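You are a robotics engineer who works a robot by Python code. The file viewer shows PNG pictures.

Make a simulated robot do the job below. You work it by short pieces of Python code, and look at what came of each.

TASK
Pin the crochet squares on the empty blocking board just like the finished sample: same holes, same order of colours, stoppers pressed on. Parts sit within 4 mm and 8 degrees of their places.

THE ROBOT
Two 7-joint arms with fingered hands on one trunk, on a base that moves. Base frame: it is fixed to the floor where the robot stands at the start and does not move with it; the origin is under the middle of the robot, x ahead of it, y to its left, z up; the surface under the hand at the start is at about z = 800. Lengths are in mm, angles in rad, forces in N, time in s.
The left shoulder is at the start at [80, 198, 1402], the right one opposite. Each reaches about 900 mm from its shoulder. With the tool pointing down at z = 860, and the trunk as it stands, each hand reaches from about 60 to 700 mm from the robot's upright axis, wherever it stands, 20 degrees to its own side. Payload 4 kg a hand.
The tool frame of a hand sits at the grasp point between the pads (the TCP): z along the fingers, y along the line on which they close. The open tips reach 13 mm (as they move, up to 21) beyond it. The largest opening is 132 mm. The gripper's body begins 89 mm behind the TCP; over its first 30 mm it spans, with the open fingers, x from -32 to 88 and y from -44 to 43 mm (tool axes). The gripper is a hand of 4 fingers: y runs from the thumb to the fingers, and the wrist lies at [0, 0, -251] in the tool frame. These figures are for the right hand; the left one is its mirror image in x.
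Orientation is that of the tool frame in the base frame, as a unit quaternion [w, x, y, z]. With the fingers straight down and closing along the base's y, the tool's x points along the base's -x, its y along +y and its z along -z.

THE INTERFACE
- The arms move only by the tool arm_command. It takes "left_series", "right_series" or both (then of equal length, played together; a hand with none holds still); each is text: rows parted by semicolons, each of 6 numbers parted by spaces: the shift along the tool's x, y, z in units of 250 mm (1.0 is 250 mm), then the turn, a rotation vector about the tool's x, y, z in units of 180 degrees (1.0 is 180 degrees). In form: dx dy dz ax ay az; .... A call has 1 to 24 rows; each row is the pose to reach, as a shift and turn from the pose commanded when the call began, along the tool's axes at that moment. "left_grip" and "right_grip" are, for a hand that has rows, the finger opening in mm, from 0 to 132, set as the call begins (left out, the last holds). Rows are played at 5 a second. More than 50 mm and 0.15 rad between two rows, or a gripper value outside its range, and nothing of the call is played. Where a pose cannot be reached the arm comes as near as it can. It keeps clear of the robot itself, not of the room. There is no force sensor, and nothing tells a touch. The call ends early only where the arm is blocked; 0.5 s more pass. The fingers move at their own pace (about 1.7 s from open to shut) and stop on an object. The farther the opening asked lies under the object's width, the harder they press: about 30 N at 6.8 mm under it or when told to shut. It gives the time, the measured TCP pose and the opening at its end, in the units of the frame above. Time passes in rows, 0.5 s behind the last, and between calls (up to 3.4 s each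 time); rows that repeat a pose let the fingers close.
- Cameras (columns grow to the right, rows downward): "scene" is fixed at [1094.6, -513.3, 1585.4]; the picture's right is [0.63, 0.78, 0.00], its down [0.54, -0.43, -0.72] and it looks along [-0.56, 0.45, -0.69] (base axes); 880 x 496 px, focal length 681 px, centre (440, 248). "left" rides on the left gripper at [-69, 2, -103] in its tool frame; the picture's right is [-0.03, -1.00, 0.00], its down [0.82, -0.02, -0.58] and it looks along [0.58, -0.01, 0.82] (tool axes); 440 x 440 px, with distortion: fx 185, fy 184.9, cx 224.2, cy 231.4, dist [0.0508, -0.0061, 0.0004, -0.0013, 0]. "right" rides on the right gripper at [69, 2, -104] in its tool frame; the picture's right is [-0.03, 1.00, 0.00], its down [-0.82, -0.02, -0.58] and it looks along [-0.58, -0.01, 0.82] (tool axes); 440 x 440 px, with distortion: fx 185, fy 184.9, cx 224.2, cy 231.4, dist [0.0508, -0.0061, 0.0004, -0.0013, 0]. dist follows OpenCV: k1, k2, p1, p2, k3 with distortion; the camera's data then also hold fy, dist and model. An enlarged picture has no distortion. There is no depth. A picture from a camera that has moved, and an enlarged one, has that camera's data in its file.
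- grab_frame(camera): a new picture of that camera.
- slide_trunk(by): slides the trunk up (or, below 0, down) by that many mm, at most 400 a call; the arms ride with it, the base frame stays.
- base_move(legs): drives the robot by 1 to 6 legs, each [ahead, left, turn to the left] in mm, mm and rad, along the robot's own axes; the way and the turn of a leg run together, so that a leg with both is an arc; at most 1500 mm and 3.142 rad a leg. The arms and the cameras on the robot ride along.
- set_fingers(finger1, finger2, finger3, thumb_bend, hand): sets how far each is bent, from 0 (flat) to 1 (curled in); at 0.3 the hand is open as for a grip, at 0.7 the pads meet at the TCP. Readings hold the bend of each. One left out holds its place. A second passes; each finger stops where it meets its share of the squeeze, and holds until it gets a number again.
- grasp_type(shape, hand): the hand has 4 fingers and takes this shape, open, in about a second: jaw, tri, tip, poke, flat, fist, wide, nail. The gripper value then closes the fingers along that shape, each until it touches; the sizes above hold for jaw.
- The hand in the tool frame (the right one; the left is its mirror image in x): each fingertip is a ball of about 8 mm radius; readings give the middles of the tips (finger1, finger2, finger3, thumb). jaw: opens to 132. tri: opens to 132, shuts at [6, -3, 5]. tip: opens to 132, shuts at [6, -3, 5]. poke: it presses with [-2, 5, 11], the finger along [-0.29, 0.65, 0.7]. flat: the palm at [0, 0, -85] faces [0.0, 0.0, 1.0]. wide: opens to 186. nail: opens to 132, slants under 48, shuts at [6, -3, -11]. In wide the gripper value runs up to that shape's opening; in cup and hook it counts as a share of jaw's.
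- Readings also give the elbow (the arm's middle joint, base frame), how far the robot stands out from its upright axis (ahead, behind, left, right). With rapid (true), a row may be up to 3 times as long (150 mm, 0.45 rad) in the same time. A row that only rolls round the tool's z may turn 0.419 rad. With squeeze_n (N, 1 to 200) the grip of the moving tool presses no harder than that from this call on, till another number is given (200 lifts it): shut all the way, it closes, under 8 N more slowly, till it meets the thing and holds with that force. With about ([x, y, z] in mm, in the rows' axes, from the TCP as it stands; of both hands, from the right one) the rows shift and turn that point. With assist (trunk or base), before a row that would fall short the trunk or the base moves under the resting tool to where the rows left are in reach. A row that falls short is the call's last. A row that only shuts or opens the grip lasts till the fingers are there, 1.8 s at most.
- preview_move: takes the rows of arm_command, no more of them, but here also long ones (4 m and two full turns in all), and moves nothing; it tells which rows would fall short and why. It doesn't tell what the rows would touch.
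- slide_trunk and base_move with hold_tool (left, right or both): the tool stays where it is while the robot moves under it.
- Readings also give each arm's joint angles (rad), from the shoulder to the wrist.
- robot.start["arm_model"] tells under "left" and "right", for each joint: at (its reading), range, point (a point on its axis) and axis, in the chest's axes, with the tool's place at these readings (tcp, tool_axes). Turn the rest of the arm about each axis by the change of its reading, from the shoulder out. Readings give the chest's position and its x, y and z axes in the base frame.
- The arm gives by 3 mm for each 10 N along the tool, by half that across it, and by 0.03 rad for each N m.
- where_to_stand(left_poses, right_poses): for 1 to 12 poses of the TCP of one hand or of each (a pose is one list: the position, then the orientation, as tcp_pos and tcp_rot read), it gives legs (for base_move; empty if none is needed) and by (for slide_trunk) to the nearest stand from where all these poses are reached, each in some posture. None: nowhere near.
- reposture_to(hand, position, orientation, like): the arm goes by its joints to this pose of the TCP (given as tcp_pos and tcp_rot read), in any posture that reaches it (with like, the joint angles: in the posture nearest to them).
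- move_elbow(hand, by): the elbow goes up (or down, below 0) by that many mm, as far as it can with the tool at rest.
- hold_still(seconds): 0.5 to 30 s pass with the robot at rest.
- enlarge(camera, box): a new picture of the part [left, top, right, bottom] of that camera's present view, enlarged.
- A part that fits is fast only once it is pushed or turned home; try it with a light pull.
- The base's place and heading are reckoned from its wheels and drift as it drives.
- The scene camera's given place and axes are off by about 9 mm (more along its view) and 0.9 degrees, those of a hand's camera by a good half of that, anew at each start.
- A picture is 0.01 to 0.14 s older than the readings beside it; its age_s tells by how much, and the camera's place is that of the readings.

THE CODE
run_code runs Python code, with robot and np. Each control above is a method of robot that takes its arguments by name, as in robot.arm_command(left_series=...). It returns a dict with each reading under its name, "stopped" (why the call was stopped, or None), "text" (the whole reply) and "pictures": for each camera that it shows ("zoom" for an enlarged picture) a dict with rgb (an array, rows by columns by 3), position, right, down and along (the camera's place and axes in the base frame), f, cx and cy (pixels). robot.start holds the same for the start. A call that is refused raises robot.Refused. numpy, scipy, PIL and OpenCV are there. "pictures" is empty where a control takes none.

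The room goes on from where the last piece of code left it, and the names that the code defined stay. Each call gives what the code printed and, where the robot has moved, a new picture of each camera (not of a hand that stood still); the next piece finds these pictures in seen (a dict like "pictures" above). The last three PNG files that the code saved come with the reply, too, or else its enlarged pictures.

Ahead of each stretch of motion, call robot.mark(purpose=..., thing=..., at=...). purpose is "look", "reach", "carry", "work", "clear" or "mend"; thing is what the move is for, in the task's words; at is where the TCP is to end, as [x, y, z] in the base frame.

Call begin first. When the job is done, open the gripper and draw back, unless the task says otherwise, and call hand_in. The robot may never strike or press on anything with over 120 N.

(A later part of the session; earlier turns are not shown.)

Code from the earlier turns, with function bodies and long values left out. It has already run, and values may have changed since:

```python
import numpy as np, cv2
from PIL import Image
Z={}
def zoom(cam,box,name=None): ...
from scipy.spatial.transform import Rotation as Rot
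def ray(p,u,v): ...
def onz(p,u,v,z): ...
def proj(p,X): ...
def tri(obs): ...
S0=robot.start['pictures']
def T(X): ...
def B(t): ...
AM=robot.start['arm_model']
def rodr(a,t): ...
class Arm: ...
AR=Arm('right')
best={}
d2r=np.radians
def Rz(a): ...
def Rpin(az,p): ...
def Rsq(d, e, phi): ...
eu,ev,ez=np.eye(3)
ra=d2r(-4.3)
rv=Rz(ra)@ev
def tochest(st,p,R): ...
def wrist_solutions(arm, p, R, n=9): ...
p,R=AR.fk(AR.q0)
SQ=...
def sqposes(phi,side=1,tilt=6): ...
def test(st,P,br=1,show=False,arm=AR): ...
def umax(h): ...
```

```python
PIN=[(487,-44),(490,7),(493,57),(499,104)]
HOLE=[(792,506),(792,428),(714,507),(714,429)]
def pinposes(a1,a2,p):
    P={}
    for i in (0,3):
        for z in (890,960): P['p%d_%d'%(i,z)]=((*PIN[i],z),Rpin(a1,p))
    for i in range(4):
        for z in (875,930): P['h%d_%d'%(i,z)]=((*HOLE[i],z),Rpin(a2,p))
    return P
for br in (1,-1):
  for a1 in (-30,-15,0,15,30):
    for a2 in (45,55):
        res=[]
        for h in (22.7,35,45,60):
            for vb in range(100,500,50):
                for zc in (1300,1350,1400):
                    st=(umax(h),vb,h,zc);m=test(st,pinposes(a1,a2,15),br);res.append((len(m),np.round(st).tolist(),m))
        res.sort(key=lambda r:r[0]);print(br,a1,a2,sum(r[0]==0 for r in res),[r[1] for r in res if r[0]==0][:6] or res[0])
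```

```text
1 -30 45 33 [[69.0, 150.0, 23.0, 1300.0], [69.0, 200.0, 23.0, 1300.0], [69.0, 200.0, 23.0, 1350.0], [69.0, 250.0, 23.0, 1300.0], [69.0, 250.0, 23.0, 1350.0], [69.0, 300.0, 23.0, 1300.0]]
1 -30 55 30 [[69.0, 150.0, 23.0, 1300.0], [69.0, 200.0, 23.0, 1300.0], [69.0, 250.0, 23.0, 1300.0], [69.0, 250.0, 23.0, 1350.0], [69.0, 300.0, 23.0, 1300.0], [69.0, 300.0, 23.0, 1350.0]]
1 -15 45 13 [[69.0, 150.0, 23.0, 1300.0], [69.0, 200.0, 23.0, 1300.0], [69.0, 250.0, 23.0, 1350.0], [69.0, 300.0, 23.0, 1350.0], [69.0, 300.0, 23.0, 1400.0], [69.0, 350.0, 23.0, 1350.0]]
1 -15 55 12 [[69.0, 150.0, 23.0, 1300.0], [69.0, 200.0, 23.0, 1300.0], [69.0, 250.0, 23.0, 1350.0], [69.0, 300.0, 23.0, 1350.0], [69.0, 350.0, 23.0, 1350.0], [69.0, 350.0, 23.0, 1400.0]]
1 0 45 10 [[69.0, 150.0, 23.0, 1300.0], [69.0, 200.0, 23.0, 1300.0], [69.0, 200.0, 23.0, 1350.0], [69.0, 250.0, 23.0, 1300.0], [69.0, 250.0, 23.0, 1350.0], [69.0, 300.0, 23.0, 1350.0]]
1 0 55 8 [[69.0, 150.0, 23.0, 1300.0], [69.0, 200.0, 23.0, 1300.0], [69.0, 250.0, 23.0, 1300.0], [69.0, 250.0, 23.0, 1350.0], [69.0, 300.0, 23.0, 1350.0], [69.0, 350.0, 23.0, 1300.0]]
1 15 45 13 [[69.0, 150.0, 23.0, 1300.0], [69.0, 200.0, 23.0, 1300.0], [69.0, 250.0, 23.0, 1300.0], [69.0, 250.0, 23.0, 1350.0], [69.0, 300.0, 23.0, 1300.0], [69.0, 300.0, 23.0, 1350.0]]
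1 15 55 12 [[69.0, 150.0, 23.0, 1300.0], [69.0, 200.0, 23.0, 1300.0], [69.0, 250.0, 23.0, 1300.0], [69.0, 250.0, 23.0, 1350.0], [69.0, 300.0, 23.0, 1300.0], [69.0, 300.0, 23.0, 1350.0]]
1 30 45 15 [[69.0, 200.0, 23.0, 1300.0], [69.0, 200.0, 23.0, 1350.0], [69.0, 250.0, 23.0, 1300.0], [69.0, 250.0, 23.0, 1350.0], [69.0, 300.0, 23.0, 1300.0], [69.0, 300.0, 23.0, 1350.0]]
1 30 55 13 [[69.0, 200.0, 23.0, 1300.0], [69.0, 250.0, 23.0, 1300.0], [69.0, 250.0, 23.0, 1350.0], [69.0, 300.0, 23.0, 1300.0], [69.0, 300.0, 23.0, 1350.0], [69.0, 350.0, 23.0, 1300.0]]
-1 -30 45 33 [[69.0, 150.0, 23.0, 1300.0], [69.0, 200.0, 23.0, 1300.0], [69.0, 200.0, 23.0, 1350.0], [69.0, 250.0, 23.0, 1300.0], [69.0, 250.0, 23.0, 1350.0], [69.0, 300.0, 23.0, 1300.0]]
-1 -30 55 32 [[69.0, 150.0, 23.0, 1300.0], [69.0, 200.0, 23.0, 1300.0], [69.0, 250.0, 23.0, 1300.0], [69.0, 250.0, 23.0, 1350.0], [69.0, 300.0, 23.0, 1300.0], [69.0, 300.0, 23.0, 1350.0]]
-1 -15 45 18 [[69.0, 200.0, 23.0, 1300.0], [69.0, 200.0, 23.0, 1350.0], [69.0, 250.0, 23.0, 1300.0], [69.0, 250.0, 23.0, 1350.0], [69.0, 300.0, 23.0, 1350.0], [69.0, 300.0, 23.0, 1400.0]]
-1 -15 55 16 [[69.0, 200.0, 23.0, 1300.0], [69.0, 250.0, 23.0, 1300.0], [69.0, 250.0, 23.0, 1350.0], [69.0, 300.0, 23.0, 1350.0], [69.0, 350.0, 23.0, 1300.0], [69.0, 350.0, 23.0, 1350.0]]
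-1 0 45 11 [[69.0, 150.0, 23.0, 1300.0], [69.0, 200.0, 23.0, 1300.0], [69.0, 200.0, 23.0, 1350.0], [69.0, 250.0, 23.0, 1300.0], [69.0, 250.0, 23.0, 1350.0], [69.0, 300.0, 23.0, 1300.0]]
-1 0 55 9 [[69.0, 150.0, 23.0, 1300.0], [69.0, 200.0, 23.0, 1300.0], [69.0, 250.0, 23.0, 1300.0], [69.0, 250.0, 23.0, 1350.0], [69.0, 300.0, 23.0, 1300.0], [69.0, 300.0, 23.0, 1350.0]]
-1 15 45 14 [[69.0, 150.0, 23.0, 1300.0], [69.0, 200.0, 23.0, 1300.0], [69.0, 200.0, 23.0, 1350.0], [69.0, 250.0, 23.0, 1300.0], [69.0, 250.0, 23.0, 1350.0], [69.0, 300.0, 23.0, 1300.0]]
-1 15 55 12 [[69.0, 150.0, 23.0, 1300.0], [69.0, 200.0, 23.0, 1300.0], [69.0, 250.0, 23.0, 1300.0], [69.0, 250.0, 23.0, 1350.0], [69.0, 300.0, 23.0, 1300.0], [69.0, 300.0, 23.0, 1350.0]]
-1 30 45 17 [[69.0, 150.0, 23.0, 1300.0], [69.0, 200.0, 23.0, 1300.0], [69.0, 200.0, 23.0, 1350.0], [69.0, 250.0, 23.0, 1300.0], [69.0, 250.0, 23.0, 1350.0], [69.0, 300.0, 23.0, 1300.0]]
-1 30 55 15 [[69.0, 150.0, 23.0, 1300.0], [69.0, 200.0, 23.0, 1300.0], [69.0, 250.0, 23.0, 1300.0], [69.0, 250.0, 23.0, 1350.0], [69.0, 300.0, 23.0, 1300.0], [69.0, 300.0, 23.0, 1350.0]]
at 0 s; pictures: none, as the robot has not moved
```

```python
def showst(st,P,brs=(1,-1)):
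    Rb=Rz(d2r(st[2]));o=np.array([st[0],st[1],st[3]])
    for k,(p,R) in P.items():
        for br in brs:
            s=[q for q in wrist_solutions(AR,*tochest(st,p,R),15) if q[5]*br>0]
            if not s: print(k,br,'none');continue
            for q in ([s[0],s[-1]] if br==1 else [s[-1]]):
                ps=AR.fk(q,True)[2]@Rb.T+o
                print(k,br,len(s),q,'elb',ps[3].round(),'wr',ps[5].round())
st=(61,300,35,1350)
P=pinposes(0,45,15);P={k:P[k] for k in ['p0_890','p3_890','p3_960','h0_875','h3_930']}
showst(st,P)
print();showst(st,sqposes(25,1))
```

```text
p0_890 1 none
p0_890 -1 none
p3_890 1 none
p3_890 -1 none
p3_960 1 none
p3_960 -1 none
h0_875 1 4 [ 0.24  0.07  0.45  0.78 -1.73  0.46  2.96] elb [ 355.  230. 1055.] wr [620. 334. 940.]
h0_875 1 4 [ 0.24 -0.01  0.9   0.23 -1.32  0.49  2.5 ] elb [ 379.  239. 1105.] wr [620. 334. 940.]
h0_875 -1 10 [ 0.24 -0.01  0.9   0.23  2.07 -0.49 -0.39] elb [ 379.  239. 1105.] wr [620. 334. 940.]
h3_930 1 11 [ 0.37  0.13 -0.43  1.93 -2.31  0.73 -2.84] elb [ 244.  185. 1013.] wr [542. 257. 995.]
h3_930 1 11 [ 0.37 -0.7   1.64  0.21 -1.54  0.62  2.6 ] elb [ 285.  195. 1152.] wr [542. 257. 995.]
h3_930 -1 15 [ 0.37 -0.7   1.64  0.21  1.92 -0.62 -0.22] elb [ 285.  195. 1152.] wr [542. 257. 995.]

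g1896 1 14 [ 1.37  0.53 -0.43  1.86  2.12  2.05  1.69] elb [ 338.   89. 1042.] wr [ 554. -114. 1124.]
g1896 1 14 [ 1.37 -0.24  1.49  0.3   2.35  1.52  2.08] elb [ 333.   95. 1168.] wr [ 554. -114. 1124.]
g1896 -1 14 [ 1.37 -0.24  1.49  0.3   0.09 -1.52 -0.18] elb [ 333.   95. 1168.] wr [ 554. -114. 1124.]
g11005 1 15 [ 1.37  0.67 -0.43  2.04  1.74  2.57  1.23] elb [ 367.   62. 1063.] wr [ 554. -114. 1233.]
g11005 1 15 [ 1.37 -0.25  1.64  0.44  2.21  1.86  1.83] elb [ 332.   95. 1192.] wr [ 554. -114. 1233.]
g11005 -1 15 [ 1.37 -0.25  1.64  0.44  0.26 -1.86 -0.13] elb [ 332.   95. 1192.] wr [ 554. -114. 1233.]
b1896 1 6 [ 1.16  1.13 -0.43  0.83  2.27  1.59  2.25] elb [ 483.   33. 1174.] wr [ 741. -126. 1124.]
b1896 1 6 [1.16 0.85 0.31 0.26 2.31 1.47 2.34] elb [ 489.   29. 1205.] wr [ 741. -126. 1124.]
b1896 -1 6 [ 1.16  0.85  0.31  0.26  0.01 -1.47  0.05] elb [ 489.   29. 1205.] wr [ 741. -126. 1124.]
b11005 1 9 [ 1.16  1.14 -0.43  1.17  2.07  2.04  1.91] elb [ 484.   32. 1176.] wr [ 741. -126. 1233.]
b11005 1 9 [1.16 0.74 0.75 0.14 2.23 1.72 2.15] elb [ 480.   35. 1250.] wr [ 741. -126. 1233.]
b11005 -1 9 [ 1.16  0.74  0.75  0.14  0.14 -1.72  0.06] elb [ 480.   35. 1250.] wr [ 741. -126. 1233.]
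g3896 1 15 [ 0.66  0.27 -0.43  2.21  1.52  2.68  1.82] elb [ 290.  181. 1017.] wr [ 578.  167. 1124.]
g3896 1 15 [ 0.66 -0.77  1.64  0.74  2.06  1.97  2.5 ] elb [ 272.  182. 1149.] wr [ 578.  167. 1124.]
g3896 -1 15 [ 0.66 -0.77  1.64  0.74  0.21 -1.97  0.66] elb [ 272.  182. 1149.] wr [ 578.  167. 1124.]
g31005 1 3 [ 0.66 -0.55  1.34  1.29  1.42  2.79  1.7 ] elb [ 295.  181. 1115.] wr [ 578.  167. 1233.]
g31005 1 3 [ 0.66 -0.72  1.64  1.04  1.68  2.51  2.  ] elb [ 282.  182. 1151.] wr [ 578.  167. 1233.]
g31005 -1 3 [ 0.66 -0.72  1.64  1.04  0.52 -2.51  0.84] elb [ 282.  182. 1151.] wr [ 578.  167. 1233.]
p3896 1 11 [ 0.67  0.82 -0.43  1.4   1.91  2.22  2.28] elb [ 457.  171. 1094.] wr [ 762.  153. 1124.]
p3896 1 11 [0.67 0.33 1.05 0.08 2.15 1.78 2.65] elb [ 463.  170. 1194.] wr [ 762.  153. 1124.]
p3896 -1 11 [ 0.67  0.33  1.05  0.08  0.11 -1.78  0.62] elb [ 463.  170. 1194.] wr [ 762.  153. 1124.]
p31005 1 12 [ 0.67  0.91 -0.43  1.61  1.43  2.78  1.7 ] elb [ 479.  170. 1114.] wr [ 762.  153. 1233.]
p31005 1 12 [0.67 0.29 1.19 0.28 1.93 2.18 2.31] elb [ 456.  171. 1211.] wr [ 762.  153. 1233.]
p31005 -1 12 [ 0.67  0.29  1.19  0.28  0.32 -2.18  0.7 ] elb [ 456.  171. 1211.] wr [ 762.  153. 1233.]
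w2896 1 15 [ 1.05  0.34 -0.43  2.12  1.86  2.33  1.77] elb [ 306.  152. 1021.] wr [ 569.   30. 1124.]
w2896 1 15 [ 1.05 -0.65  1.64  0.59  2.2   1.73  2.28] elb [ 292.  159. 1155.] wr [ 569.   30. 1124.]
w2896 -1 15 [ 1.05 -0.65  1.64  0.59  0.12 -1.73  0.19] elb [ 292.  159. 1155.] wr [ 569.   30. 1124.]
w21005 1 7 [ 1.05 -0.13  0.75  1.63  1.44  2.8   1.29] elb [ 334.  139. 1068.] wr [ 569.   30. 1233.]
w21005 1 7 [ 1.05 -0.61  1.64  0.9   1.96  2.19  1.9 ] elb [ 299.  156. 1157.] wr [ 569.   30. 1233.]
w21005 -1 7 [ 1.05 -0.61  1.64  0.9   0.36 -2.19  0.3 ] elb [ 299.  156. 1157.] wr [ 569.   30. 1233.]
hi 1 10 [ 0.57  0.46 -0.43  1.35 -1.83  1.3   0.99] elb [ 354.  189. 1034.] wr [647. 201. 940.]
hi 1 10 [ 0.57 -0.02  0.9   0.25 -1.73  1.35  0.7 ] elb [ 386.  190. 1103.] wr [647. 201. 940.]
hi -1 10 [ 0.57 -0.02  0.9   0.25  2.17 -1.35 -1.68] elb [ 386.  190. 1103.] wr [647. 201. 940.]
lo 1 6 [ 0.57  0.62 -0.43  0.84 -1.76  1.31  0.6 ] elb [ 404.  191. 1056.] wr [647. 203. 869.]
lo 1 6 [ 0.57  0.34  0.31  0.29 -1.72  1.33  0.49] elb [ 423.  192. 1080.] wr [647. 203. 869.]
lo -1 6 [ 0.57  0.34  0.31  0.29  2.17 -1.33 -1.91] elb [ 423.  192. 1080.] wr [647. 203. 869.]
at 0 s; pictures: none, as the robot has not moved
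```

```python
zoom('scene',[560,185,640,230],'s_st')
zoom('scene',[365,370,465,445],'p3z')
zoom('scene',[415,290,475,335],'st1')
def onvert(p,u,v,xy):
    o,d=ray(p,u,v);t=((np.array(xy[:2])-o[:2])@d[:2])/(d[:2]@d[:2]);return o+d*t
for uv,h in [((357,83),(424,375)),((503,55),(424,453)),((427,184),(502,375)),((579,152),(502,453))]:
    print(T(onvert(Z['sample'],*uv,B([*h,0]))))
```

```text
s_st (496, 880, 3) {'position': array([1094.6, -513.3, 1585.4]), 'right': array([0.63, 0.78, 0.  ]), 'down': array([ 0.54, -0.43, -0.72]), 'along': array([-0.56,  0.45, -0.69]), 'f': 7495.1, 'cx': -1320.0, 'cy': 693.5, 'age_s': 0.046}
p3z (496, 880, 3) {'position': array([1094.6, -513.3, 1585.4]), 'right': array([0.63, 0.78, 0.  ]), 'down': array([ 0.54, -0.43, -0.72]), 'along': array([-0.56,  0.45, -0.69]), 'f': 4506.2, 'cx': 605.3, 'cy': -806.8, 'age_s': 0.046}
st1 (496, 880, 3) {'position': array([1094.6, -513.3, 1585.4]), 'right': array([0.63, 0.78, 0.  ]), 'down': array([ 0.54, -0.43, -0.72]), 'along': array([-0.56,  0.45, -0.69]), 'f': 7510.3, 'cx': 384.9, 'cy': -462.9, 'age_s': 0.046}
[423.28 373.67 917.82]
[422.83 451.16 918.31]
[501.87 374.79 917.28]
[501.28 452.   918.39]
at 0 s; pictures: 016_zoom.png, 017_zoom.png, 018_zoom.png
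```

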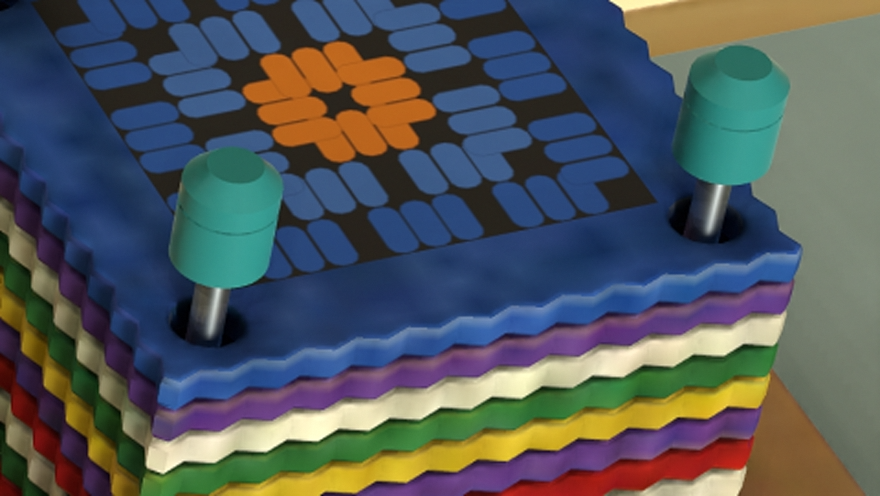

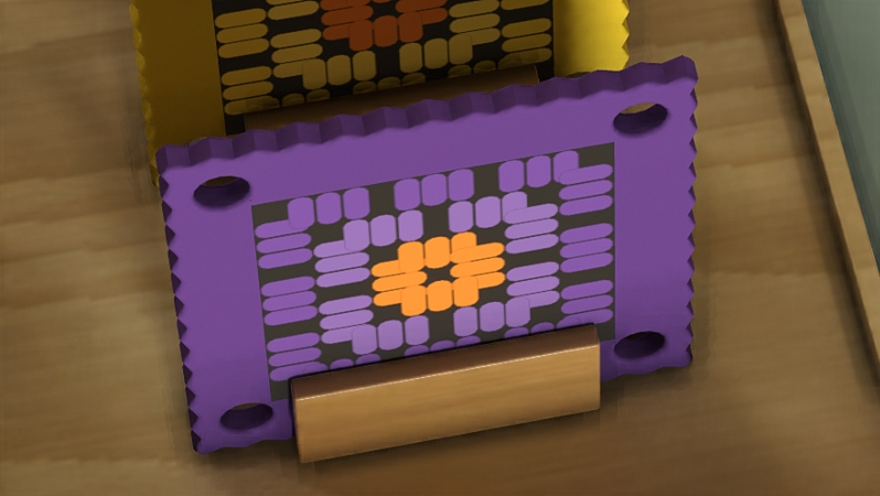

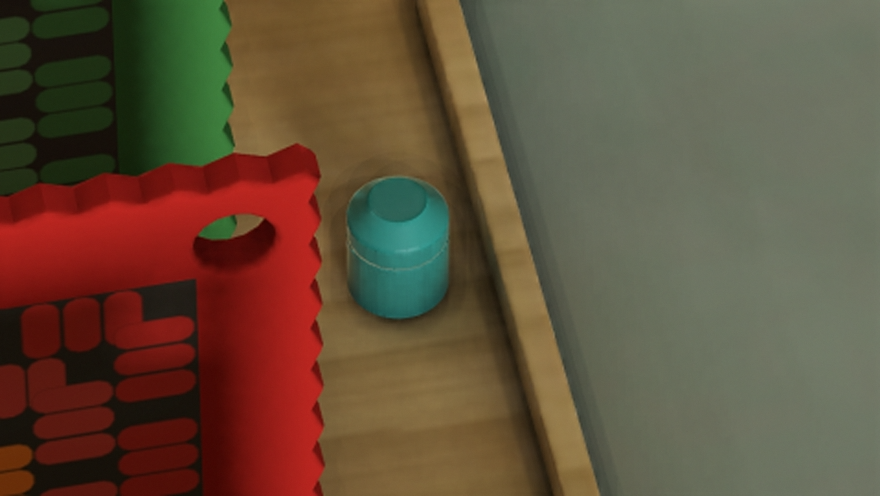

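```python
def margin(st,p,R,br=-1):
    s=[q for q in wrist_solutions(AR,*tochest(st,p,R),9) if q[5]*br>0]
    if not s: return -1
    pc,Rc=tochest(st,p,R);w=pc-251.3*Rc[:,2]-AR.P[1]
    jm=max(min(q[0]-AR.rg[0,0],AR.rg[0,1]-q[0],q[1]-AR.rg[1,0],AR.rg[3,1]-q[3],2.86-abs(q[4]),(2.86-abs(q[5]))/2,3-abs(q[6])) for q in s)
    return min(jm,(647-np.linalg.norm(w))/150,(np.hypot(w[0],w[1])-60)/200)
PP={}
for i,a in zip((3,2,1,0),(-40,-48,-56,-64)):
    for z in (890,930): PP['p%d_%d'%(i,z)]=((*PIN[i],z),Rpin(a,15))
for i in (0,1,3):
    for z in (875,920): PP['h%d_%d'%(i,z)]=((*HOLE[i],z),Rpin(50,15))
res=[]
for h in (40,50,60,70):
    for vb in range(100,330,30):
        st=lambda z:(umax(h),vb,h,z)
        a=max((min(margin(st(z),*v) for v in PP.values()),z) for z in (1300,1330,1360,1400))
        b=max((min(margin(st(z),*v) for v in sqposes(20,1).values()),z) for z in (1300,1330,1360,1400))
        print(h,vb,np.round(a,2),np.round(b,2))
print([T(onz(S0['right'],*uv,800)) for uv in [(200,25),(260,65),(350,110),(420,148)]])
```

```text
40 100 [   0.08 1300.  ] [  -1 1400]
40 130 [   0.14 1330.  ] [  -1 1400]
40 160 [   0.18 1330.  ] [  -1 1400]
40 190 [   0.23 1330.  ] [  -1 1400]
40 220 [   0.29 1330.  ] [  -1 1400]
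40 250 [   0.31 1360.  ] [   0.02 1330.  ]
40 280 [   0.21 1360.  ] [   0.08 1330.  ]
40 310 [   0.12 1400.  ] [   0.05 1330.  ]
50 100 [   0.11 1360.  ] [  -1 1400]
50 130 [   0.15 1360.  ] [  -1 1400]
50 160 [   0.19 1360.  ] [   0.02 1360.  ]
50 190 [   0.24 1360.  ] [   0.05 1360.  ]
50 220 [   0.23 1360.  ] [   0.07 1360.  ]
50 250 [   0.13 1400.  ] [   0.07 1360.  ]
50 280 [   0.04 1400.  ] [   0.12 1330.  ]
50 310 [  -0.04 1400.  ] [   0.03 1300.  ]
60 100 [   0.08 1400.  ] [   0.01 1360.  ]
60 130 [   0.16 1400.  ] [   0.06 1360.  ]
60 160 [   0.22 1400.  ] [   0.05 1360.  ]
60 190 [   0.15 1400.  ] [   0. 1360.]
60 220 [   0.06 1400.  ] [  -1 1400]
60 250 [  -0.03 1400.  ] [  -1 1400]
60 280 [  -0.12 1400.  ] [  -1 1400]
60 310 [  -0.1 1400. ] [  -1 1400]
70 100 [   0.13 1400.  ] [  -1 1400]
70 130 [   0.15 1400.  ] [  -1 1400]
70 160 [   0.08 1400.  ] [  -1 1400]
70 190 [  -0.02 1400.  ] [  -1 1400]
70 220 [  -0.1 1400. ] [  -1 1400]
70 250 [  -1 1400] [  -1 1400]
70 280 [  -1 1400] [  -1 1400]
70 310 [  -1 1400] [  -1 1400]
[array([ 370.99, -271.97,  800.  ]), array([ 375.81, -180.52,  800.  ]), array([372.56, -19.69, 800.  ]), array([375.77, 135.59, 800.  ])]
at 0 s; pictures: none, as the robot has not moved
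```

```python
def zq(cam,box,name=None):
    p=robot.enlarge(camera=cam,box=[int(round(b)) for b in box])['pictures']['zoom']
    if name: Z[name]=p
    return p
for i,b in enumerate([[130,290,277,373],[120,360,267,443],[240,280,387,363],[240,345,387,428],[335,262,482,345],[345,330,492,413],[120,413,267,496],[240,395,387,478]]): zq('scene',b,'sq%d'%i)
zq('scene',[290,220,437,303],'pins6')
zq('scene',[640,295,787,378],'boardA');zq('scene',[650,345,797,428],'boardB')
zq('right',[130,135,230,235],'r0a');zq('right',[130,195,230,295],'r0b');zq('right',[210,180,320,290],'r0c');zq('right',[270,140,350,220],'r0d')
zq('right',[60,180,160,280],'r0fL');zq('right',[295,180,395,280],'r0fR')
def arc(dx,dy,t):
    if abs(t)<1e-6: return [dx,dy,t]
    Vm=np.array([[np.sin(t),-(1-np.cos(t))],[1-np.cos(t),np.sin(t)]])/t
    a=np.linalg.solve(Vm,[dx,dy]);return [float(a[0]),float(a[1]),float(t)]
g=B([62,200,0]);leg=arc(g[0],g[1],d2r(27.3));print(leg)
robot.mark(purpose='reach',thing='pin',at=B([499,104,890]).tolist())
r=robot.base_move(legs=[leg]);print(r['text'])
```

```text
[170.08309881079185, 125.51783394181955, 0.47647488579445196]
time: 2.4
left_tcp_pos: [458.6, 384.3, 1049.4]
left_tcp_rot: [-0.002, -0.238, 0.971, -0.001]
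left_gripper_width: 131.9
left_shape: jaw
left_bend: [0.3, 0.3, 0.3, 0.3]
left_fingertips: [[-17.5, 73.9, 5.5], [18.0, 73.6, 5.3], [17.1, -74.3, 4.7], [-17.5, -73.7, 5.3]]
left_joint angles: [-0.464, -0.646, 1.555, 1.14, 1.883, 2.82, -2.365]
left_elbow: [168.0, 378.5, 1192.4]
right_tcp_pos: [643.4, 17.0, 1061.8]
right_tcp_rot: [-0.001, -0.237, 0.971, 0.0]
right_gripper_width: 132.0
right_shape: jaw
right_bend: [0.3, 0.3, 0.3, 0.3]
right_fingertips: [[18.0, 74.2, 4.5], [-17.5, 74.4, 5.0], [-17.7, -74.1, 5.4], [17.5, -73.8, 5.4]]
right_joint angles: [0.515, -0.648, 1.623, 1.08, 1.857, 2.85, -0.229]
right_elbow: [358.3, 26.3, 1202.9]
trunk travel left (down, up): [-811.0, 29.0]
robot x, y, heading: [137.1, 163.5, 0.48]
stands out: [482.0, 275.0, 319.0, 449.0]
chest position: [137.3, 166.3, 1401.1]
chest axes: [[0.8867, 0.4623, -0.0023], [-0.4623, 0.8867, -0.0004], [0.0019, 0.0015, 1.0]]
at 2 s; pictures: scene, right, left, 033_zoom.png, 034_zoom.png, 035_zoom.png
```

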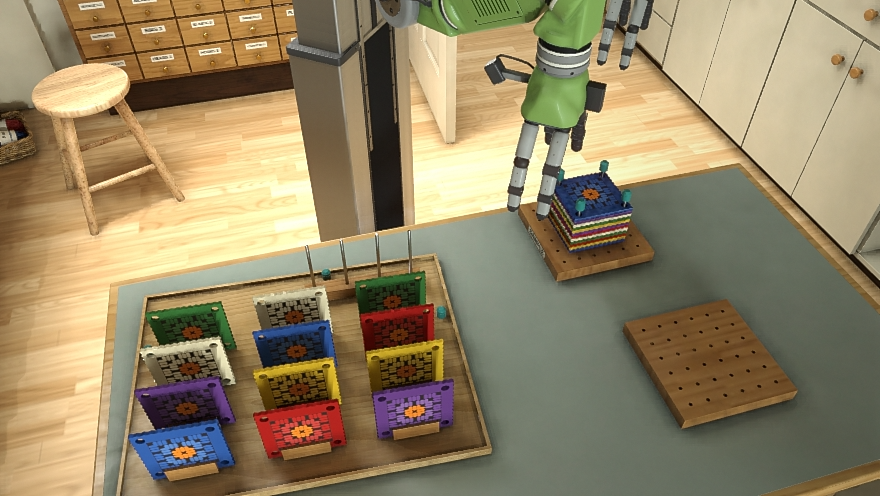

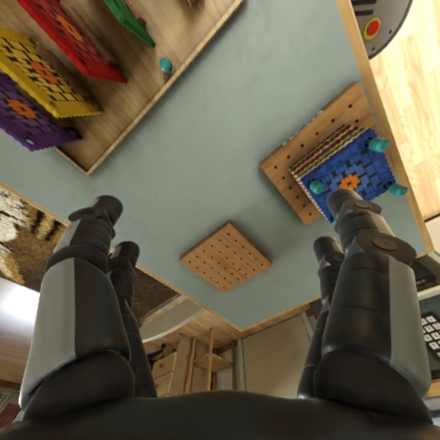

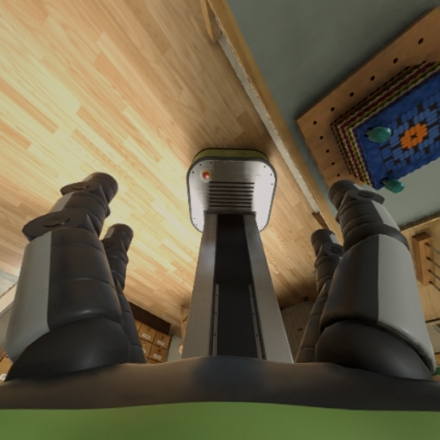

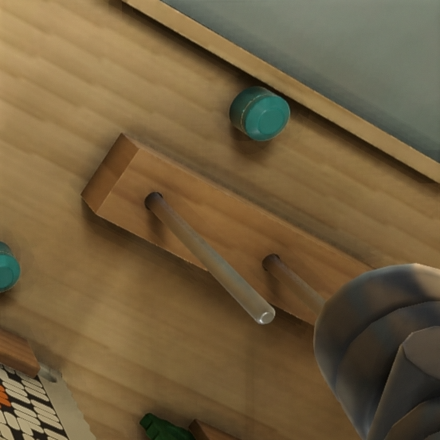

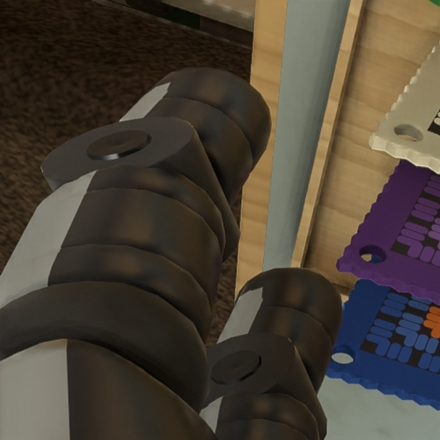

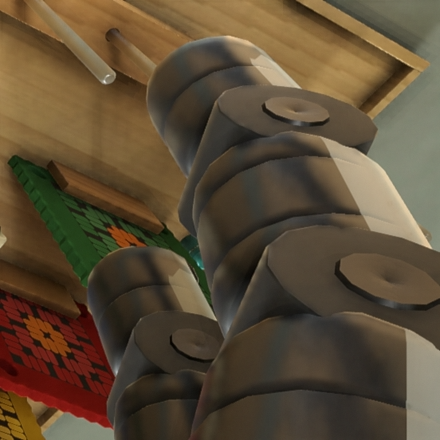

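```python
S1=dict(seen);R1=r
zq('right',[60,0,200,140],'r1tray')
zq('scene',[480,100,627,230],'hand1')
zq('left',[180,0,360,240],'under')
zq('right',[172,205,282,315],'r1board')
zq('right',[250,75,420,245],'r1sample')
print(T(Z['under']['position']))
```

```text
[ 317.69  586.21 1151.7 ]
at 2 s; pictures: 040_zoom.png, 041_zoom.png, 042_zoom.png
```

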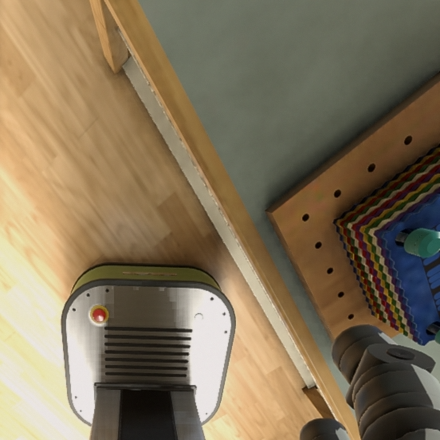

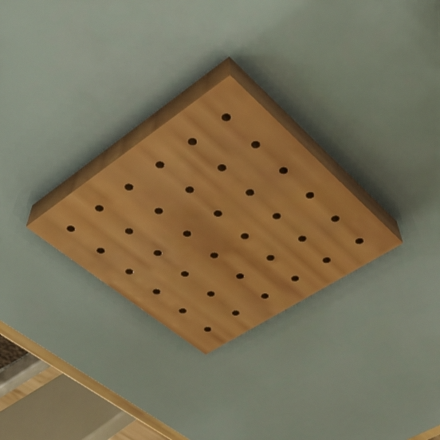

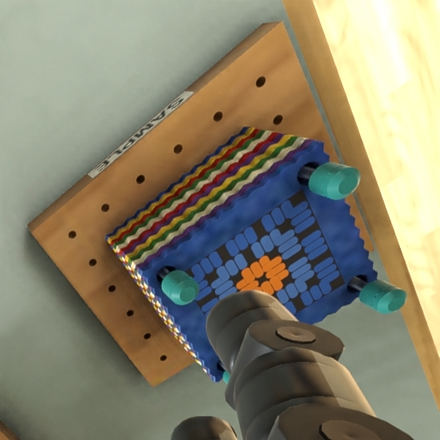

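```python
p=Z['under']
print('foot',T(onz(p,116,72,0)),T(onz(p,107,62,0)))
for z in (0,100,200,300): print(z,T(onz(p,123,68,z)),T(onz(p,305,387,z)))
print('edge',T(onz(p,107,0,800)),T(onz(p,340,410,800)))
im=cv2.resize(zq('left',[195,10,260,75])['rgb'],None,fx=1.5,fy=1.5);Image.fromarray(im).save('a.png')
def blob(p,uv,rad,dark=True):
    g=cv2.cvtColor(p['rgb'],cv2.COLOR_RGB2GRAY).astype(float);u,v=uv
    for _ in range(2):
        x0,y0=int(round(u-rad)),int(round(v-rad));x1,y1=x0+int(2*rad)+1,y0+int(2*rad)+1
        if x0<0 or y0<0 or x1>g.shape[1] or y1>g.shape[0]: return None
        w=g[y0:y1,x0:x1];bg=np.median(np.r_[w[0],w[-1],w[:,0],w[:,-1]]);mn=w.min()
        if mn>0.6*bg: return None
        m=(w<0.62*bg+0.0*mn).astype(np.uint8);n,lab,stt,c=cv2.connectedComponentsWithStats(m)
        if n<2: return None
        k=1+np.argmin(np.linalg.norm(c[1:]-[u-x0,v-y0],axis=1))
        if stt[k,0]==0 or stt[k,1]==0 or stt[k,0]+stt[k,2]>=m.shape[1] or stt[k,1]+stt[k,3]>=m.shape[0]: return None
        mm=cv2.dilate((lab==k).astype(np.uint8),np.ones((3,3),np.uint8))>0
        ww=np.clip((0.85*bg-w)/(0.35*bg),0,1)*mm;yy,xx=np.mgrid[y0:y1,x0:x1]
        u,v=(ww*xx).sum()/ww.sum(),(ww*yy).sum()/ww.sum()
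    return np.array([u,v,ww.sum()])
def gridobs(p,seeds,rad,only=None):
    src=np.array([s[0] for s in seeds],np.float32);dst=np.array([s[1] for s in seeds],np.float32)
    H=cv2.findHomography(src,dst)[0];out={}
    for i in range(6):
        for j in range(6):
            if only and not only(i,j): continue
            q=H@[i,j,1];b=blob(p,q[:2]/q[2],rad)
            if b is not None and np.linalg.norm(b[:2]-q[:2]/q[2])<rad*.6: out[(i,j)]=b[:2]
    return out
ob=gridobs(Z['board'],[((0,0),(227,144)),((0,5),(480,84)),((5,0),(377,382)),((5,5),(651,310))],13);print(len(ob))
for uv in [(226,117),(71,228),(207,329),(359,241)]: print(T(onz(Z['r1board'],*uv,818)))
for uv in [(261,82),(72,234),(163,358),(279,120)]: print(T(onz(Z['r1sample'],*uv,818)))
```

```text
foot [399.76 752.72   0.  ] [394.23 778.25   0.  ]
0 [416.76 747.8    0.  ] [ 406.18 -321.96    0.  ]
100 [408.15 733.77 100.  ] [ 398.5  -243.11  100.  ]
200 [399.55 719.74 200.  ] [ 390.81 -164.25  200.  ]
300 [390.95 705.71 300.  ] [383.13 -85.4  300.  ]
edge [360.04 666.8  800.  ] [364.49 253.66 800.  ]
36
[700.08 409.12 818.  ]
[833.2  410.62 818.  ]
[833.64 544.86 818.  ]
[699.47 543.34 818.  ]
[404.   347.95 818.  ]
[536.39 350.17 818.  ]
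[534.11 484.   818.  ]
[402.95 374.94 818.  ]
at 2 s; pictures: a.png
```

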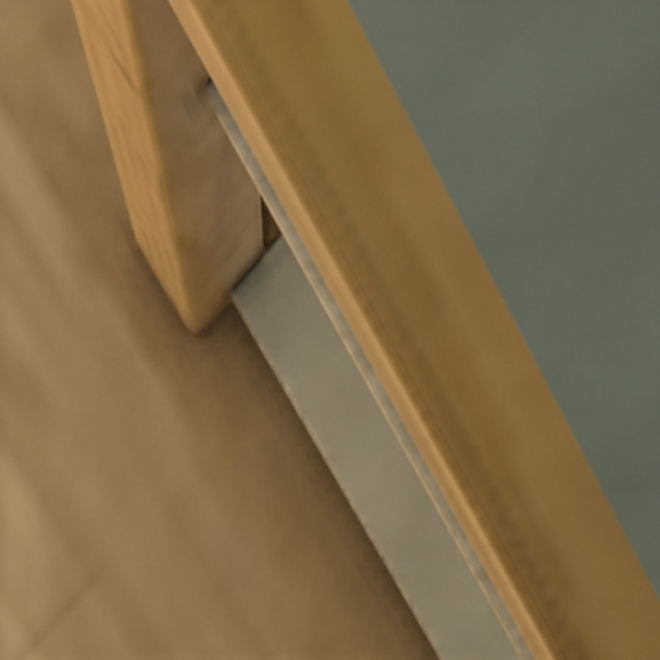

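```python
def q2R(q): return Rot.from_quat([q[1],q[2],q[3],q[0]]).as_matrix()
def R2q(R):
    q=Rot.from_matrix(R).as_quat();return [float(q[3]),float(q[0]),float(q[1]),float(q[2])]
def stand(r,zc=None):
    c=T(r['chest position']);return (c[0],c[1],np.degrees(r['robot x, y, heading'][2])+22.7,zc or c[2])
st=stand(r,1360);print(st)
def sols(st,p,R,br=-1,n=15,arm=AR): return [q for q in wrist_solutions(arm,*tochest(st,p,R),n) if q[5]*br>0]
Rb=Rz(d2r(st[2]));o=np.array([st[0],st[1],st[3]])
def show1(k,p,R,st,br=-1):
    s=sols(st,p,R,br);Rb=Rz(d2r(st[2]));o=np.array([st[0],st[1],st[3]])
    if not s: print(k,'none');return
    for q in (s[0],s[-1]):
        ps=AR.fk(q,True)[2]@Rb.T+o;print(k,len(s),q,'elb',ps[3].round(),'wr',ps[5].round())
for k,(p,R) in PP.items(): show1(k,p,R,st)
for a,p in [(-20,(545,190,930)),(0,(600,260,930)),(20,(670,340,930)),(35,(730,420,930))]: show1(a,p,Rpin(a,15),st)
R0=Rpin(-40,15);p0=np.array([499,104,890])-60*R0[:,2]+[0,0,70]
show1('pre',p0,R0,st)
qe=sols(st,p0,R0)[-4];qs=np.array(r['right_joint angles'])
for t in np.linspace(0,1,11):
    pp,RR,ps,_=AR.fk(qs+(qe-qs)*t,True);print((Rb@pp+o).round(),(Rb@RR)[:,2],(Rb@ps[5]+o).round())
```

```text
(np.float64(62.48830484380845), np.float64(206.40298388770273), np.float64(50.20197416627951), 1360)
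p3_890 11 [-0.3  -0.38 -0.43  2.14 -0.43 -2.25 -2.02] elb [ 203.   -6. 1062.] wr [313. 260. 955.]
p3_890 11 [-0.3  -1.13  1.05  1.21 -0.46 -2.14 -1.89] elb [ 214.   20. 1119.] wr [313. 260. 955.]
p3_930 10 [-0.3  -0.41 -0.43  2.29 -0.41 -2.31 -2.09] elb [ 199.  -16. 1068.] wr [313. 260. 995.]
p3_930 10 [-0.3  -1.12  0.9   1.51 -0.43 -2.22 -1.99] elb [ 205.   -1. 1116.] wr [313. 260. 995.]
p2_890 10 [-0.09 -0.41 -0.43  2.16 -0.52 -2.13 -2.09] elb [ 168.    2. 1068.] wr [331. 237. 955.]
p2_890 10 [-0.09 -1.1   0.9   1.35 -0.54 -2.05 -1.99] elb [ 180.   20. 1112.] wr [331. 237. 955.]
p2_930 9 [-0.09 -0.45 -0.43  2.31 -0.5  -2.19 -2.17] elb [ 162.   -7. 1074.] wr [331. 237. 995.]
p2_930 9 [-0.09 -1.08  0.75  1.63 -0.52 -2.13 -2.09] elb [ 169.    3. 1110.] wr [331. 237. 995.]
p1_890 10 [ 0.23 -0.42 -0.43  2.16 -0.71 -1.88 -2.27] elb [ 126.   38. 1070.] wr [354. 208. 955.]
p1_890 10 [ 0.23 -1.11  0.9   1.36 -0.74 -1.82 -2.15] elb [ 143.   51. 1114.] wr [354. 208. 955.]
p1_930 9 [ 0.23 -0.46 -0.43  2.31 -0.68 -1.92 -2.36] elb [ 117.   31. 1077.] wr [354. 208. 995.]
p1_930 9 [ 0.23 -1.09  0.75  1.64 -0.71 -1.87 -2.27] elb [ 127.   38. 1112.] wr [354. 208. 995.]
p0_890 10 [ 0.6  -0.4  -0.43  2.15 -0.88 -1.6  -2.46] elb [ 105.   95. 1066.] wr [381. 174. 955.]
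p0_890 10 [ 0.6  -1.08  0.9   1.34 -0.93 -1.56 -2.32] elb [ 125.  101. 1110.] wr [381. 174. 955.]
p0_930 10 [ 0.6  -0.44 -0.43  2.3  -0.84 -1.64 -2.56] elb [  95.   92. 1072.] wr [381. 174. 995.]
p0_930 10 [ 0.6  -1.15  0.9   1.52 -0.89 -1.59 -2.42] elb [ 111.   97. 1119.] wr [381. 174. 995.]
h0_875 10 [ 0.43  0.49 -0.43  1.27  1.58 -0.48  0.13] elb [ 376.  195. 1047.] wr [636. 320. 940.]
h0_875 10 [ 0.43  0.06  0.9   0.08  2.22 -0.55 -0.54] elb [ 416.  214. 1126.] wr [636. 320. 940.]
h0_920 11 [ 0.43  0.45 -0.43  1.49  1.24 -0.53  0.53] elb [ 364.  189. 1042.] wr [636. 320. 985.]
h0_920 11 [ 0.43 -0.11  1.05  0.28  1.84 -0.48 -0.15] elb [ 389.  201. 1123.] wr [636. 320. 985.]
h1_875 11 [ 0.61  0.39 -0.43  1.41  1.58 -0.69  0.21] elb [ 354.  165. 1036.] wr [636. 242. 940.]
h1_875 11 [ 0.61 -0.11  1.05  0.11  2.06 -0.71 -0.36] elb [ 398.  177. 1124.] wr [636. 242. 940.]
h1_920 12 [ 0.61  0.36 -0.43  1.61  1.37 -0.74  0.49] elb [ 343.  162. 1033.] wr [636. 242. 985.]
h1_920 12 [ 0.61 -0.26  1.19  0.27  1.82 -0.68 -0.09] elb [ 373.  170. 1127.] wr [636. 242. 985.]
h3_875 13 [ 0.54  0.16 -0.43  1.69  1.48 -0.62  0.3 ] elb [ 279.  146. 1023.] wr [558. 243. 940.]
h3_875 13 [ 0.54 -0.5   1.34  0.19  2.13 -0.66 -0.44] elb [ 328.  163. 1128.] wr [558. 243. 940.]
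h3_920 15 [ 0.54  0.13 -0.43  1.87  1.27 -0.68  0.58] elb [ 270.  143. 1023.] wr [558. 243. 985.]
h3_920 15 [ 0.54 -0.63  1.64  0.05  2.08 -0.64 -0.39] elb [ 323.  161. 1166.] wr [558. 243. 985.]
-20 10 [-0.31 -0.37 -0.43  2.28 -0.74 -1.83 -2.48] elb [ 205.   -5. 1062.] wr [317. 273. 995.]
-20 10 [-0.31 -1.08  0.9   1.49 -0.77 -1.77 -2.34] elb [ 211.    8. 1109.] wr [317. 273. 995.]
0 11 [-0.03 -0.35 -0.43  2.26 -1.02 -1.06 -2.95] elb [ 172.   23. 1058.] wr [357. 260. 995.]
0 11 [-0.03 -1.13  1.05  1.36 -1.2  -1.02 -2.7 ] elb [ 184.   38. 1118.] wr [357. 260. 995.]
20 12 [ 0.3  -0.16 -0.43  2.15 -0.63 -0.39  2.43] elb [ 187.   90. 1036.] wr [442. 257. 995.]
20 12 [ 0.3  -1.12  1.49  0.81 -1.98 -0.29 -2.51] elb [ 217.  110. 1143.] wr [442. 257. 995.]
35 15 [ 0.39  0.1  -0.43  1.93  0.5  -0.36  1.24] elb [ 260.  139. 1023.] wr [531. 281. 995.]
35 15 [ 0.39 -0.73  1.64  0.21  2.61 -0.26 -0.96] elb [ 302.  161. 1160.] wr [531. 281. 995.]
pre none
Traceback (most recent call last):
  File "code17", line 19, in <module>
    qe=sols(st,p0,R0)[-4];qs=np.array(r['right_joint angles'])
       ~~~~~~~~~~~~~~^^^^
IndexError: list index out of range
at 2 s; pictures: none, as the robot has not moved
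```

```python
def umax(h):
    h=d2r(h);return 380-(120+122*abs(np.cos(h))+108*abs(np.sin(h)))
def Rdown(az,tilt=0):
    # az: direction in which the camera side (tool x) points
    return Rpin(az,90-tilt)
def vposes(az1,az2):
    P={}
    for i in (0,3):
        for z in (910,950): P['p%d_%d'%(i,z)]=((*PIN[i],z),Rdown(az1))
    for i in (0,1,3):
        for z in (897,925): P['h%d_%d'%(i,z)]=((*HOLE[i],z),Rdown(az2))
    return P
for h in (30,40,50,60):
    for vb in range(200,420,30):
        st=lambda z:(umax(h),vb,h,z)
        a=max((min(margin(st(z),*v,br=1) for v in vposes(180,200).values()),z) for z in (1330,1360,1400,1425))
        b=max((min(margin(st(z),*v) for v in sqposes(20,1).values()),z) for z in (1300,1330,1360,1400))
        print(h,vb,round(umax(h)),np.round(a,2),np.round(b,2))
```

```text
30 200 100 [  -1 1425] [   0.01 1360.  ]
30 230 100 [  -1 1425] [   0.04 1360.  ]
30 260 100 [  -1 1425] [   0.07 1360.  ]
30 290 100 [  -1 1425] [   0.08 1360.  ]
30 320 100 [   0.04 1330.  ] [   0.09 1360.  ]
30 350 100 [   0.08 1360.  ] [   0.12 1330.  ]
30 380 100 [   0.16 1360.  ] [   0.04 1300.  ]
30 410 100 [   0.17 1330.  ] [  -1 1400]
40 200 97 [  -1 1425] [   0.06 1360.  ]
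40 230 97 [  -1 1425] [   0.11 1360.  ]
40 260 97 [   0.04 1330.  ] [   0.15 1360.  ]
40 290 97 [   0.06 1330.  ] [   0.16 1360.  ]
40 320 97 [   0.11 1360.  ] [   0.13 1360.  ]
40 350 97 [   0.17 1360.  ] [   0.08 1330.  ]
40 380 97 [   0.16 1425.  ] [   0.01 1300.  ]
40 410 97 [   0.12 1425.  ] [  -1 1400]
50 200 99 [  -1 1425] [   0.12 1360.  ]
50 230 99 [   0.07 1360.  ] [   0.12 1360.  ]
50 260 99 [   0.08 1360.  ] [   0.08 1360.  ]
50 290 99 [   0.03 1425.  ] [   0.04 1360.  ]
50 320 99 [  -1 1425] [   0. 1360.]
50 350 99 [  -1 1425] [  -1 1400]
50 380 99 [  -1 1425] [  -1 1400]
50 410 99 [  -1 1425] [  -1 1400]
60 200 105 [  -1 1425] [  -1 1400]
60 230 105 [  -1 1425] [  -1 1400]
60 260 105 [  -1 1425] [  -1 1400]
60 290 105 [  -1 1425] [  -1 1400]
60 320 105 [  -1 1425] [  -1 1400]
60 350 105 [  -1 1425] [  -1 1400]
60 380 105 [  -1 1425] [  -1 1400]
60 410 105 [  -1 1425] [  -1 1400]
at 2 s; pictures: none, as the robot has not moved
```

```python
robot.mark(purpose='reach',thing='pin',at=B([499,104,908]).tolist())
r=robot.grasp_type(shape='tri',hand='right');print(r['text'])
p=zq('scene',[470,90,650,240],'tri_s')
```

```text
time: 3.3
left_tcp_pos: [457.1, 381.6, 1049.2]
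left_tcp_rot: [-0.001, -0.238, 0.971, 0.0]
left_gripper_width: 131.9
left_shape: jaw
left_bend: [0.3, 0.3, 0.3, 0.3]
left_fingertips: [[-17.5, 73.9, 5.5], [18.0, 73.6, 5.3], [17.1, -74.3, 4.7], [-17.5, -73.7, 5.3]]
left_joint angles: [-0.464, -0.644, 1.555, 1.14, 1.883, 2.82, -2.365]
left_elbow: [168.0, 378.5, 1192.4]
right_tcp_pos: [644.9, 14.2, 1062.8]
right_tcp_rot: [0.0, -0.237, 0.971, 0.001]
right_gripper_width: 132.0
right_shape: tri
right_bend: [0.3, 0.3, 0.3, 0.3]
right_fingertips: [[18.0, 74.2, 4.5], [-17.5, 74.4, 5.0], [-17.7, -74.1, 5.4], [17.5, -73.8, 5.4]]
right_joint angles: [0.515, -0.648, 1.623, 1.082, 1.857, 2.85, -0.229]
right_elbow: [358.3, 26.3, 1202.9]
trunk travel left (down, up): [-811.0, 29.0]
robot x, y, heading: [137.0, 163.3, 0.48]
stands out: [481.0, 275.0, 318.0, 451.0]
chest position: [137.9, 164.5, 1401.1]
chest axes: [[0.8868, 0.4621, -0.001], [-0.4621, 0.8868, 0.0007], [0.0012, -0.0002, 1.0]]
at 3 s; pictures: scene, 045_zoom.png
```

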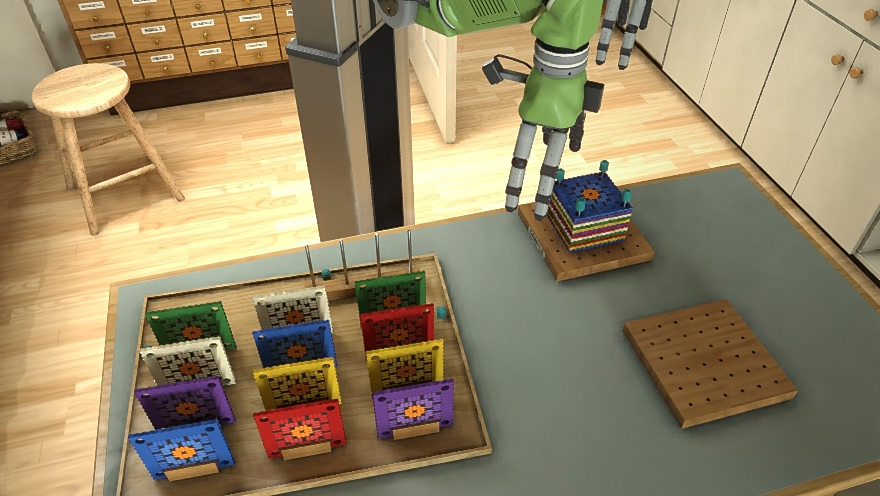

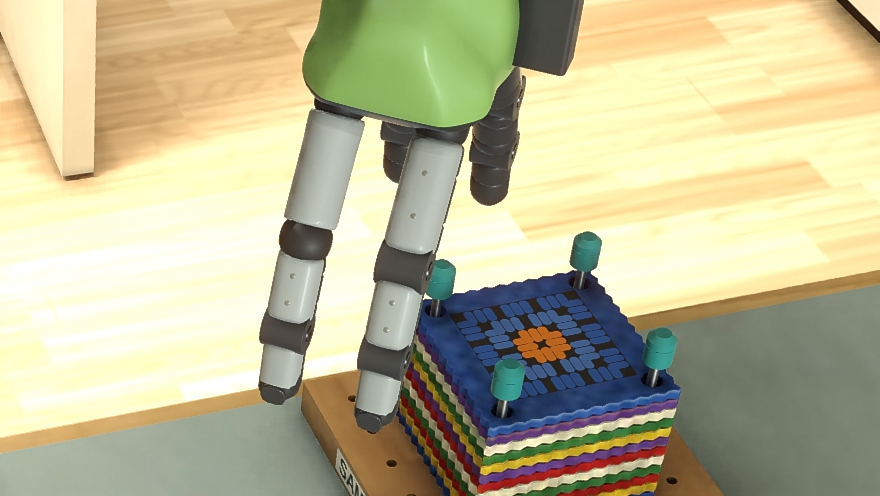

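```python
def Rlean(az,t=25): return Rpin(az+180,90+t)   # fingers lean toward az, camera on the low, rear side
print(Rlean(0))
def lpose(xy,z,az,t=25):
    R=Rlean(az,t);return np.array([*xy,z])-R@[18,0,-2],R
for h in (30,35,40,45,50):
    for vb in (200,230,260,290):
        out=[]
        for zc in (1360,1400,1425):
            st=(umax(h),vb,h,zc)
            a=[max((min(margin(st,*lpose(PIN[i],z,az),br=1) for z in (908,945)),az) for az in (-90,-60,45,60,75,90)) for i in (0,3)]
            b=min(margin(st,*lpose(HOLE[i],z,45),br=1) for i in (0,1,3) for z in (895,925))
            out.append((round(min(a[0][0],a[1][0],b),2),zc,a[0][1],a[1][1],round(b,2)))
        sq=max((round(min(margin((umax(h),vb,h,z),*v) for v in sqposes(20,1).values()),2),z) for z in (1330,1360,1400))
        print(h,vb,[tuple(float(x) for x in o) for o in out],float(sq[0]),sq[1])
```

```text
[[-0.91  0.    0.42]
 [ 0.    1.   -0.  ]
 [-0.42  0.   -0.91]]
30 200 [(0.01, 1360.0, -60.0, -60.0, 0.01), (-1.0, 1400.0, -60.0, -60.0, -1.0), (-1.0, 1425.0, -60.0, -60.0, -1.0)] 0.01 1360
30 230 [(0.04, 1360.0, -60.0, 60.0, 0.04), (-1.0, 1400.0, -60.0, -60.0, -1.0), (-1.0, 1425.0, -60.0, -60.0, -1.0)] 0.04 1360
30 260 [(0.06, 1360.0, -60.0, -60.0, 0.06), (-1.0, 1400.0, -60.0, -60.0, -1.0), (-1.0, 1425.0, -60.0, -60.0, -1.0)] 0.07 1360
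30 290 [(0.07, 1360.0, -60.0, -60.0, 0.07), (0.0, 1400.0, -60.0, -60.0, 0.0), (-1.0, 1425.0, -60.0, -60.0, -1.0)] 0.08 1360
35 200 [(0.05, 1360.0, -60.0, 60.0, 0.05), (-1.0, 1400.0, -60.0, -60.0, -1.0), (-1.0, 1425.0, -60.0, -60.0, -1.0)] 0.04 1360
35 230 [(0.07, 1360.0, -60.0, -60.0, 0.07), (0.0, 1400.0, -60.0, -60.0, 0.0), (-1.0, 1425.0, -60.0, -60.0, -1.0)] 0.09 1360
35 260 [(0.08, 1360.0, -60.0, -60.0, 0.08), (0.02, 1400.0, -60.0, -60.0, 0.02), (-1.0, 1425.0, -60.0, -60.0, -1.0)] 0.11 1360
35 290 [(0.09, 1360.0, -60.0, -60.0, 0.09), (0.02, 1400.0, -90.0, -60.0, 0.02), (-1.0, 1425.0, -90.0, -60.0, -1.0)] 0.12 1360
40 200 [(0.08, 1360.0, -60.0, -60.0, 0.08), (0.01, 1400.0, -60.0, -60.0, 0.01), (-1.0, 1425.0, -90.0, -60.0, -1.0)] 0.06 1360
40 230 [(0.09, 1360.0, -60.0, -60.0, 0.09), (0.03, 1400.0, -60.0, -60.0, 0.03), (-1.0, 1425.0, -90.0, -60.0, -1.0)] 0.11 1360
40 260 [(0.1, 1360.0, -60.0, -60.0, 0.1), (0.03, 1400.0, -60.0, -60.0, 0.03), (-1.0, 1425.0, -90.0, -60.0, -1.0)] 0.15 1360
40 290 [(0.1, 1360.0, -60.0, -60.0, 0.1), (0.03, 1400.0, -90.0, -60.0, 0.03), (-1.0, 1425.0, -90.0, -60.0, -1.0)] 0.16 1360
45 200 [(0.1, 1360.0, -60.0, -60.0, 0.1), (0.04, 1400.0, -90.0, -60.0, 0.04), (-1.0, 1425.0, -90.0, -60.0, -1.0)] 0.09 1360
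45 230 [(0.11, 1360.0, -60.0, -60.0, 0.11), (0.05, 1400.0, -60.0, -60.0, 0.05), (0.0, 1425.0, -90.0, -60.0, 0.0)] 0.14 1360
45 260 [(0.11, 1360.0, -90.0, -60.0, 0.11), (0.04, 1400.0, -90.0, -60.0, 0.04), (-1.0, 1425.0, -90.0, -60.0, -1.0)] 0.17 1360
45 290 [(0.11, 1360.0, -90.0, -60.0, 0.11), (0.03, 1400.0, -90.0, -60.0, 0.03), (-1.0, 1425.0, -90.0, -60.0, -1.0)] 0.16 1360
50 200 [(0.12, 1360.0, -60.0, -60.0, 0.12), (0.06, 1400.0, -90.0, -60.0, 0.06), (0.01, 1425.0, -90.0, -60.0, 0.01)] 0.12 1360
50 230 [(0.13, 1360.0, -90.0, -60.0, 0.13), (0.05, 1400.0, -90.0, -60.0, 0.05), (0.01, 1425.0, -90.0, -60.0, 0.01)] 0.12 1360
50 260 [(0.12, 1360.0, -90.0, -60.0, 0.12), (0.05, 1400.0, -90.0, -60.0, 0.05), (0.0, 1425.0, -90.0, -60.0, 0.0)] 0.08 1360
50 290 [(0.11, 1360.0, -90.0, -60.0, 0.11), (0.04, 1400.0, -90.0, -90.0, 0.04), (-1.0, 1425.0, -90.0, -90.0, -1.0)] 0.04 1360
at 3 s; pictures: none, as the robot has not moved
```

```python
def drive(r,u,v,h):
    x,y,a=r['robot x, y, heading'];g=B([u,v,0])[:2]-[x,y];d=Rz(-a)[:2,:2]@g
    return robot.base_move(legs=[arc(d[0],d[1],d2r(h-22.7)-a)])
r=drive(r,95,255,45);print(r['stopped'],r['robot x, y, heading'])
r=robot.slide_trunk(by=-41);print(r['text'])
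```

```text
None [180.5, 200.4, 0.389]
time: 6.1
left_tcp_pos: [524.5, 386.8, 1008.5]
left_tcp_rot: [-0.001, -0.193, 0.981, 0.001]
left_gripper_width: 131.9
left_shape: jaw
left_bend: [0.3, 0.3, 0.3, 0.3]
left_fingertips: [[-17.5, 73.9, 5.5], [18.0, 73.6, 5.3], [17.1, -74.3, 4.7], [-17.5, -73.7, 5.3]]
left_joint angles: [-0.464, -0.641, 1.55, 1.14, 1.888, 2.815, -2.36]
left_elbow: [236.4, 409.5, 1153.5]
right_tcp_pos: [675.5, 3.6, 1020.7]
right_tcp_rot: [-0.001, -0.193, 0.981, 0.001]
right_gripper_width: 132.0
right_shape: tri
right_bend: [0.3, 0.3, 0.3, 0.3]
right_fingertips: [[18.0, 74.2, 4.5], [-17.5, 74.4, 5.0], [-17.7, -74.1, 5.4], [17.5, -73.8, 5.4]]
right_joint angles: [0.513, -0.644, 1.616, 1.084, 1.862, 2.845, -0.222]
right_elbow: [390.2, 41.3, 1162.3]
trunk travel left (down, up): [-770.0, 70.0]
robot x, y, heading: [180.1, 200.2, 0.389]
stands out: [481.0, 275.0, 318.0, 450.0]
chest position: [184.2, 199.8, 1361.7]
chest axes: [[0.9255, 0.3787, -0.0008], [-0.3787, 0.9255, 0.0005], [0.0009, -0.0002, 1.0]]
at 6 s; pictures: scene, right, left
```

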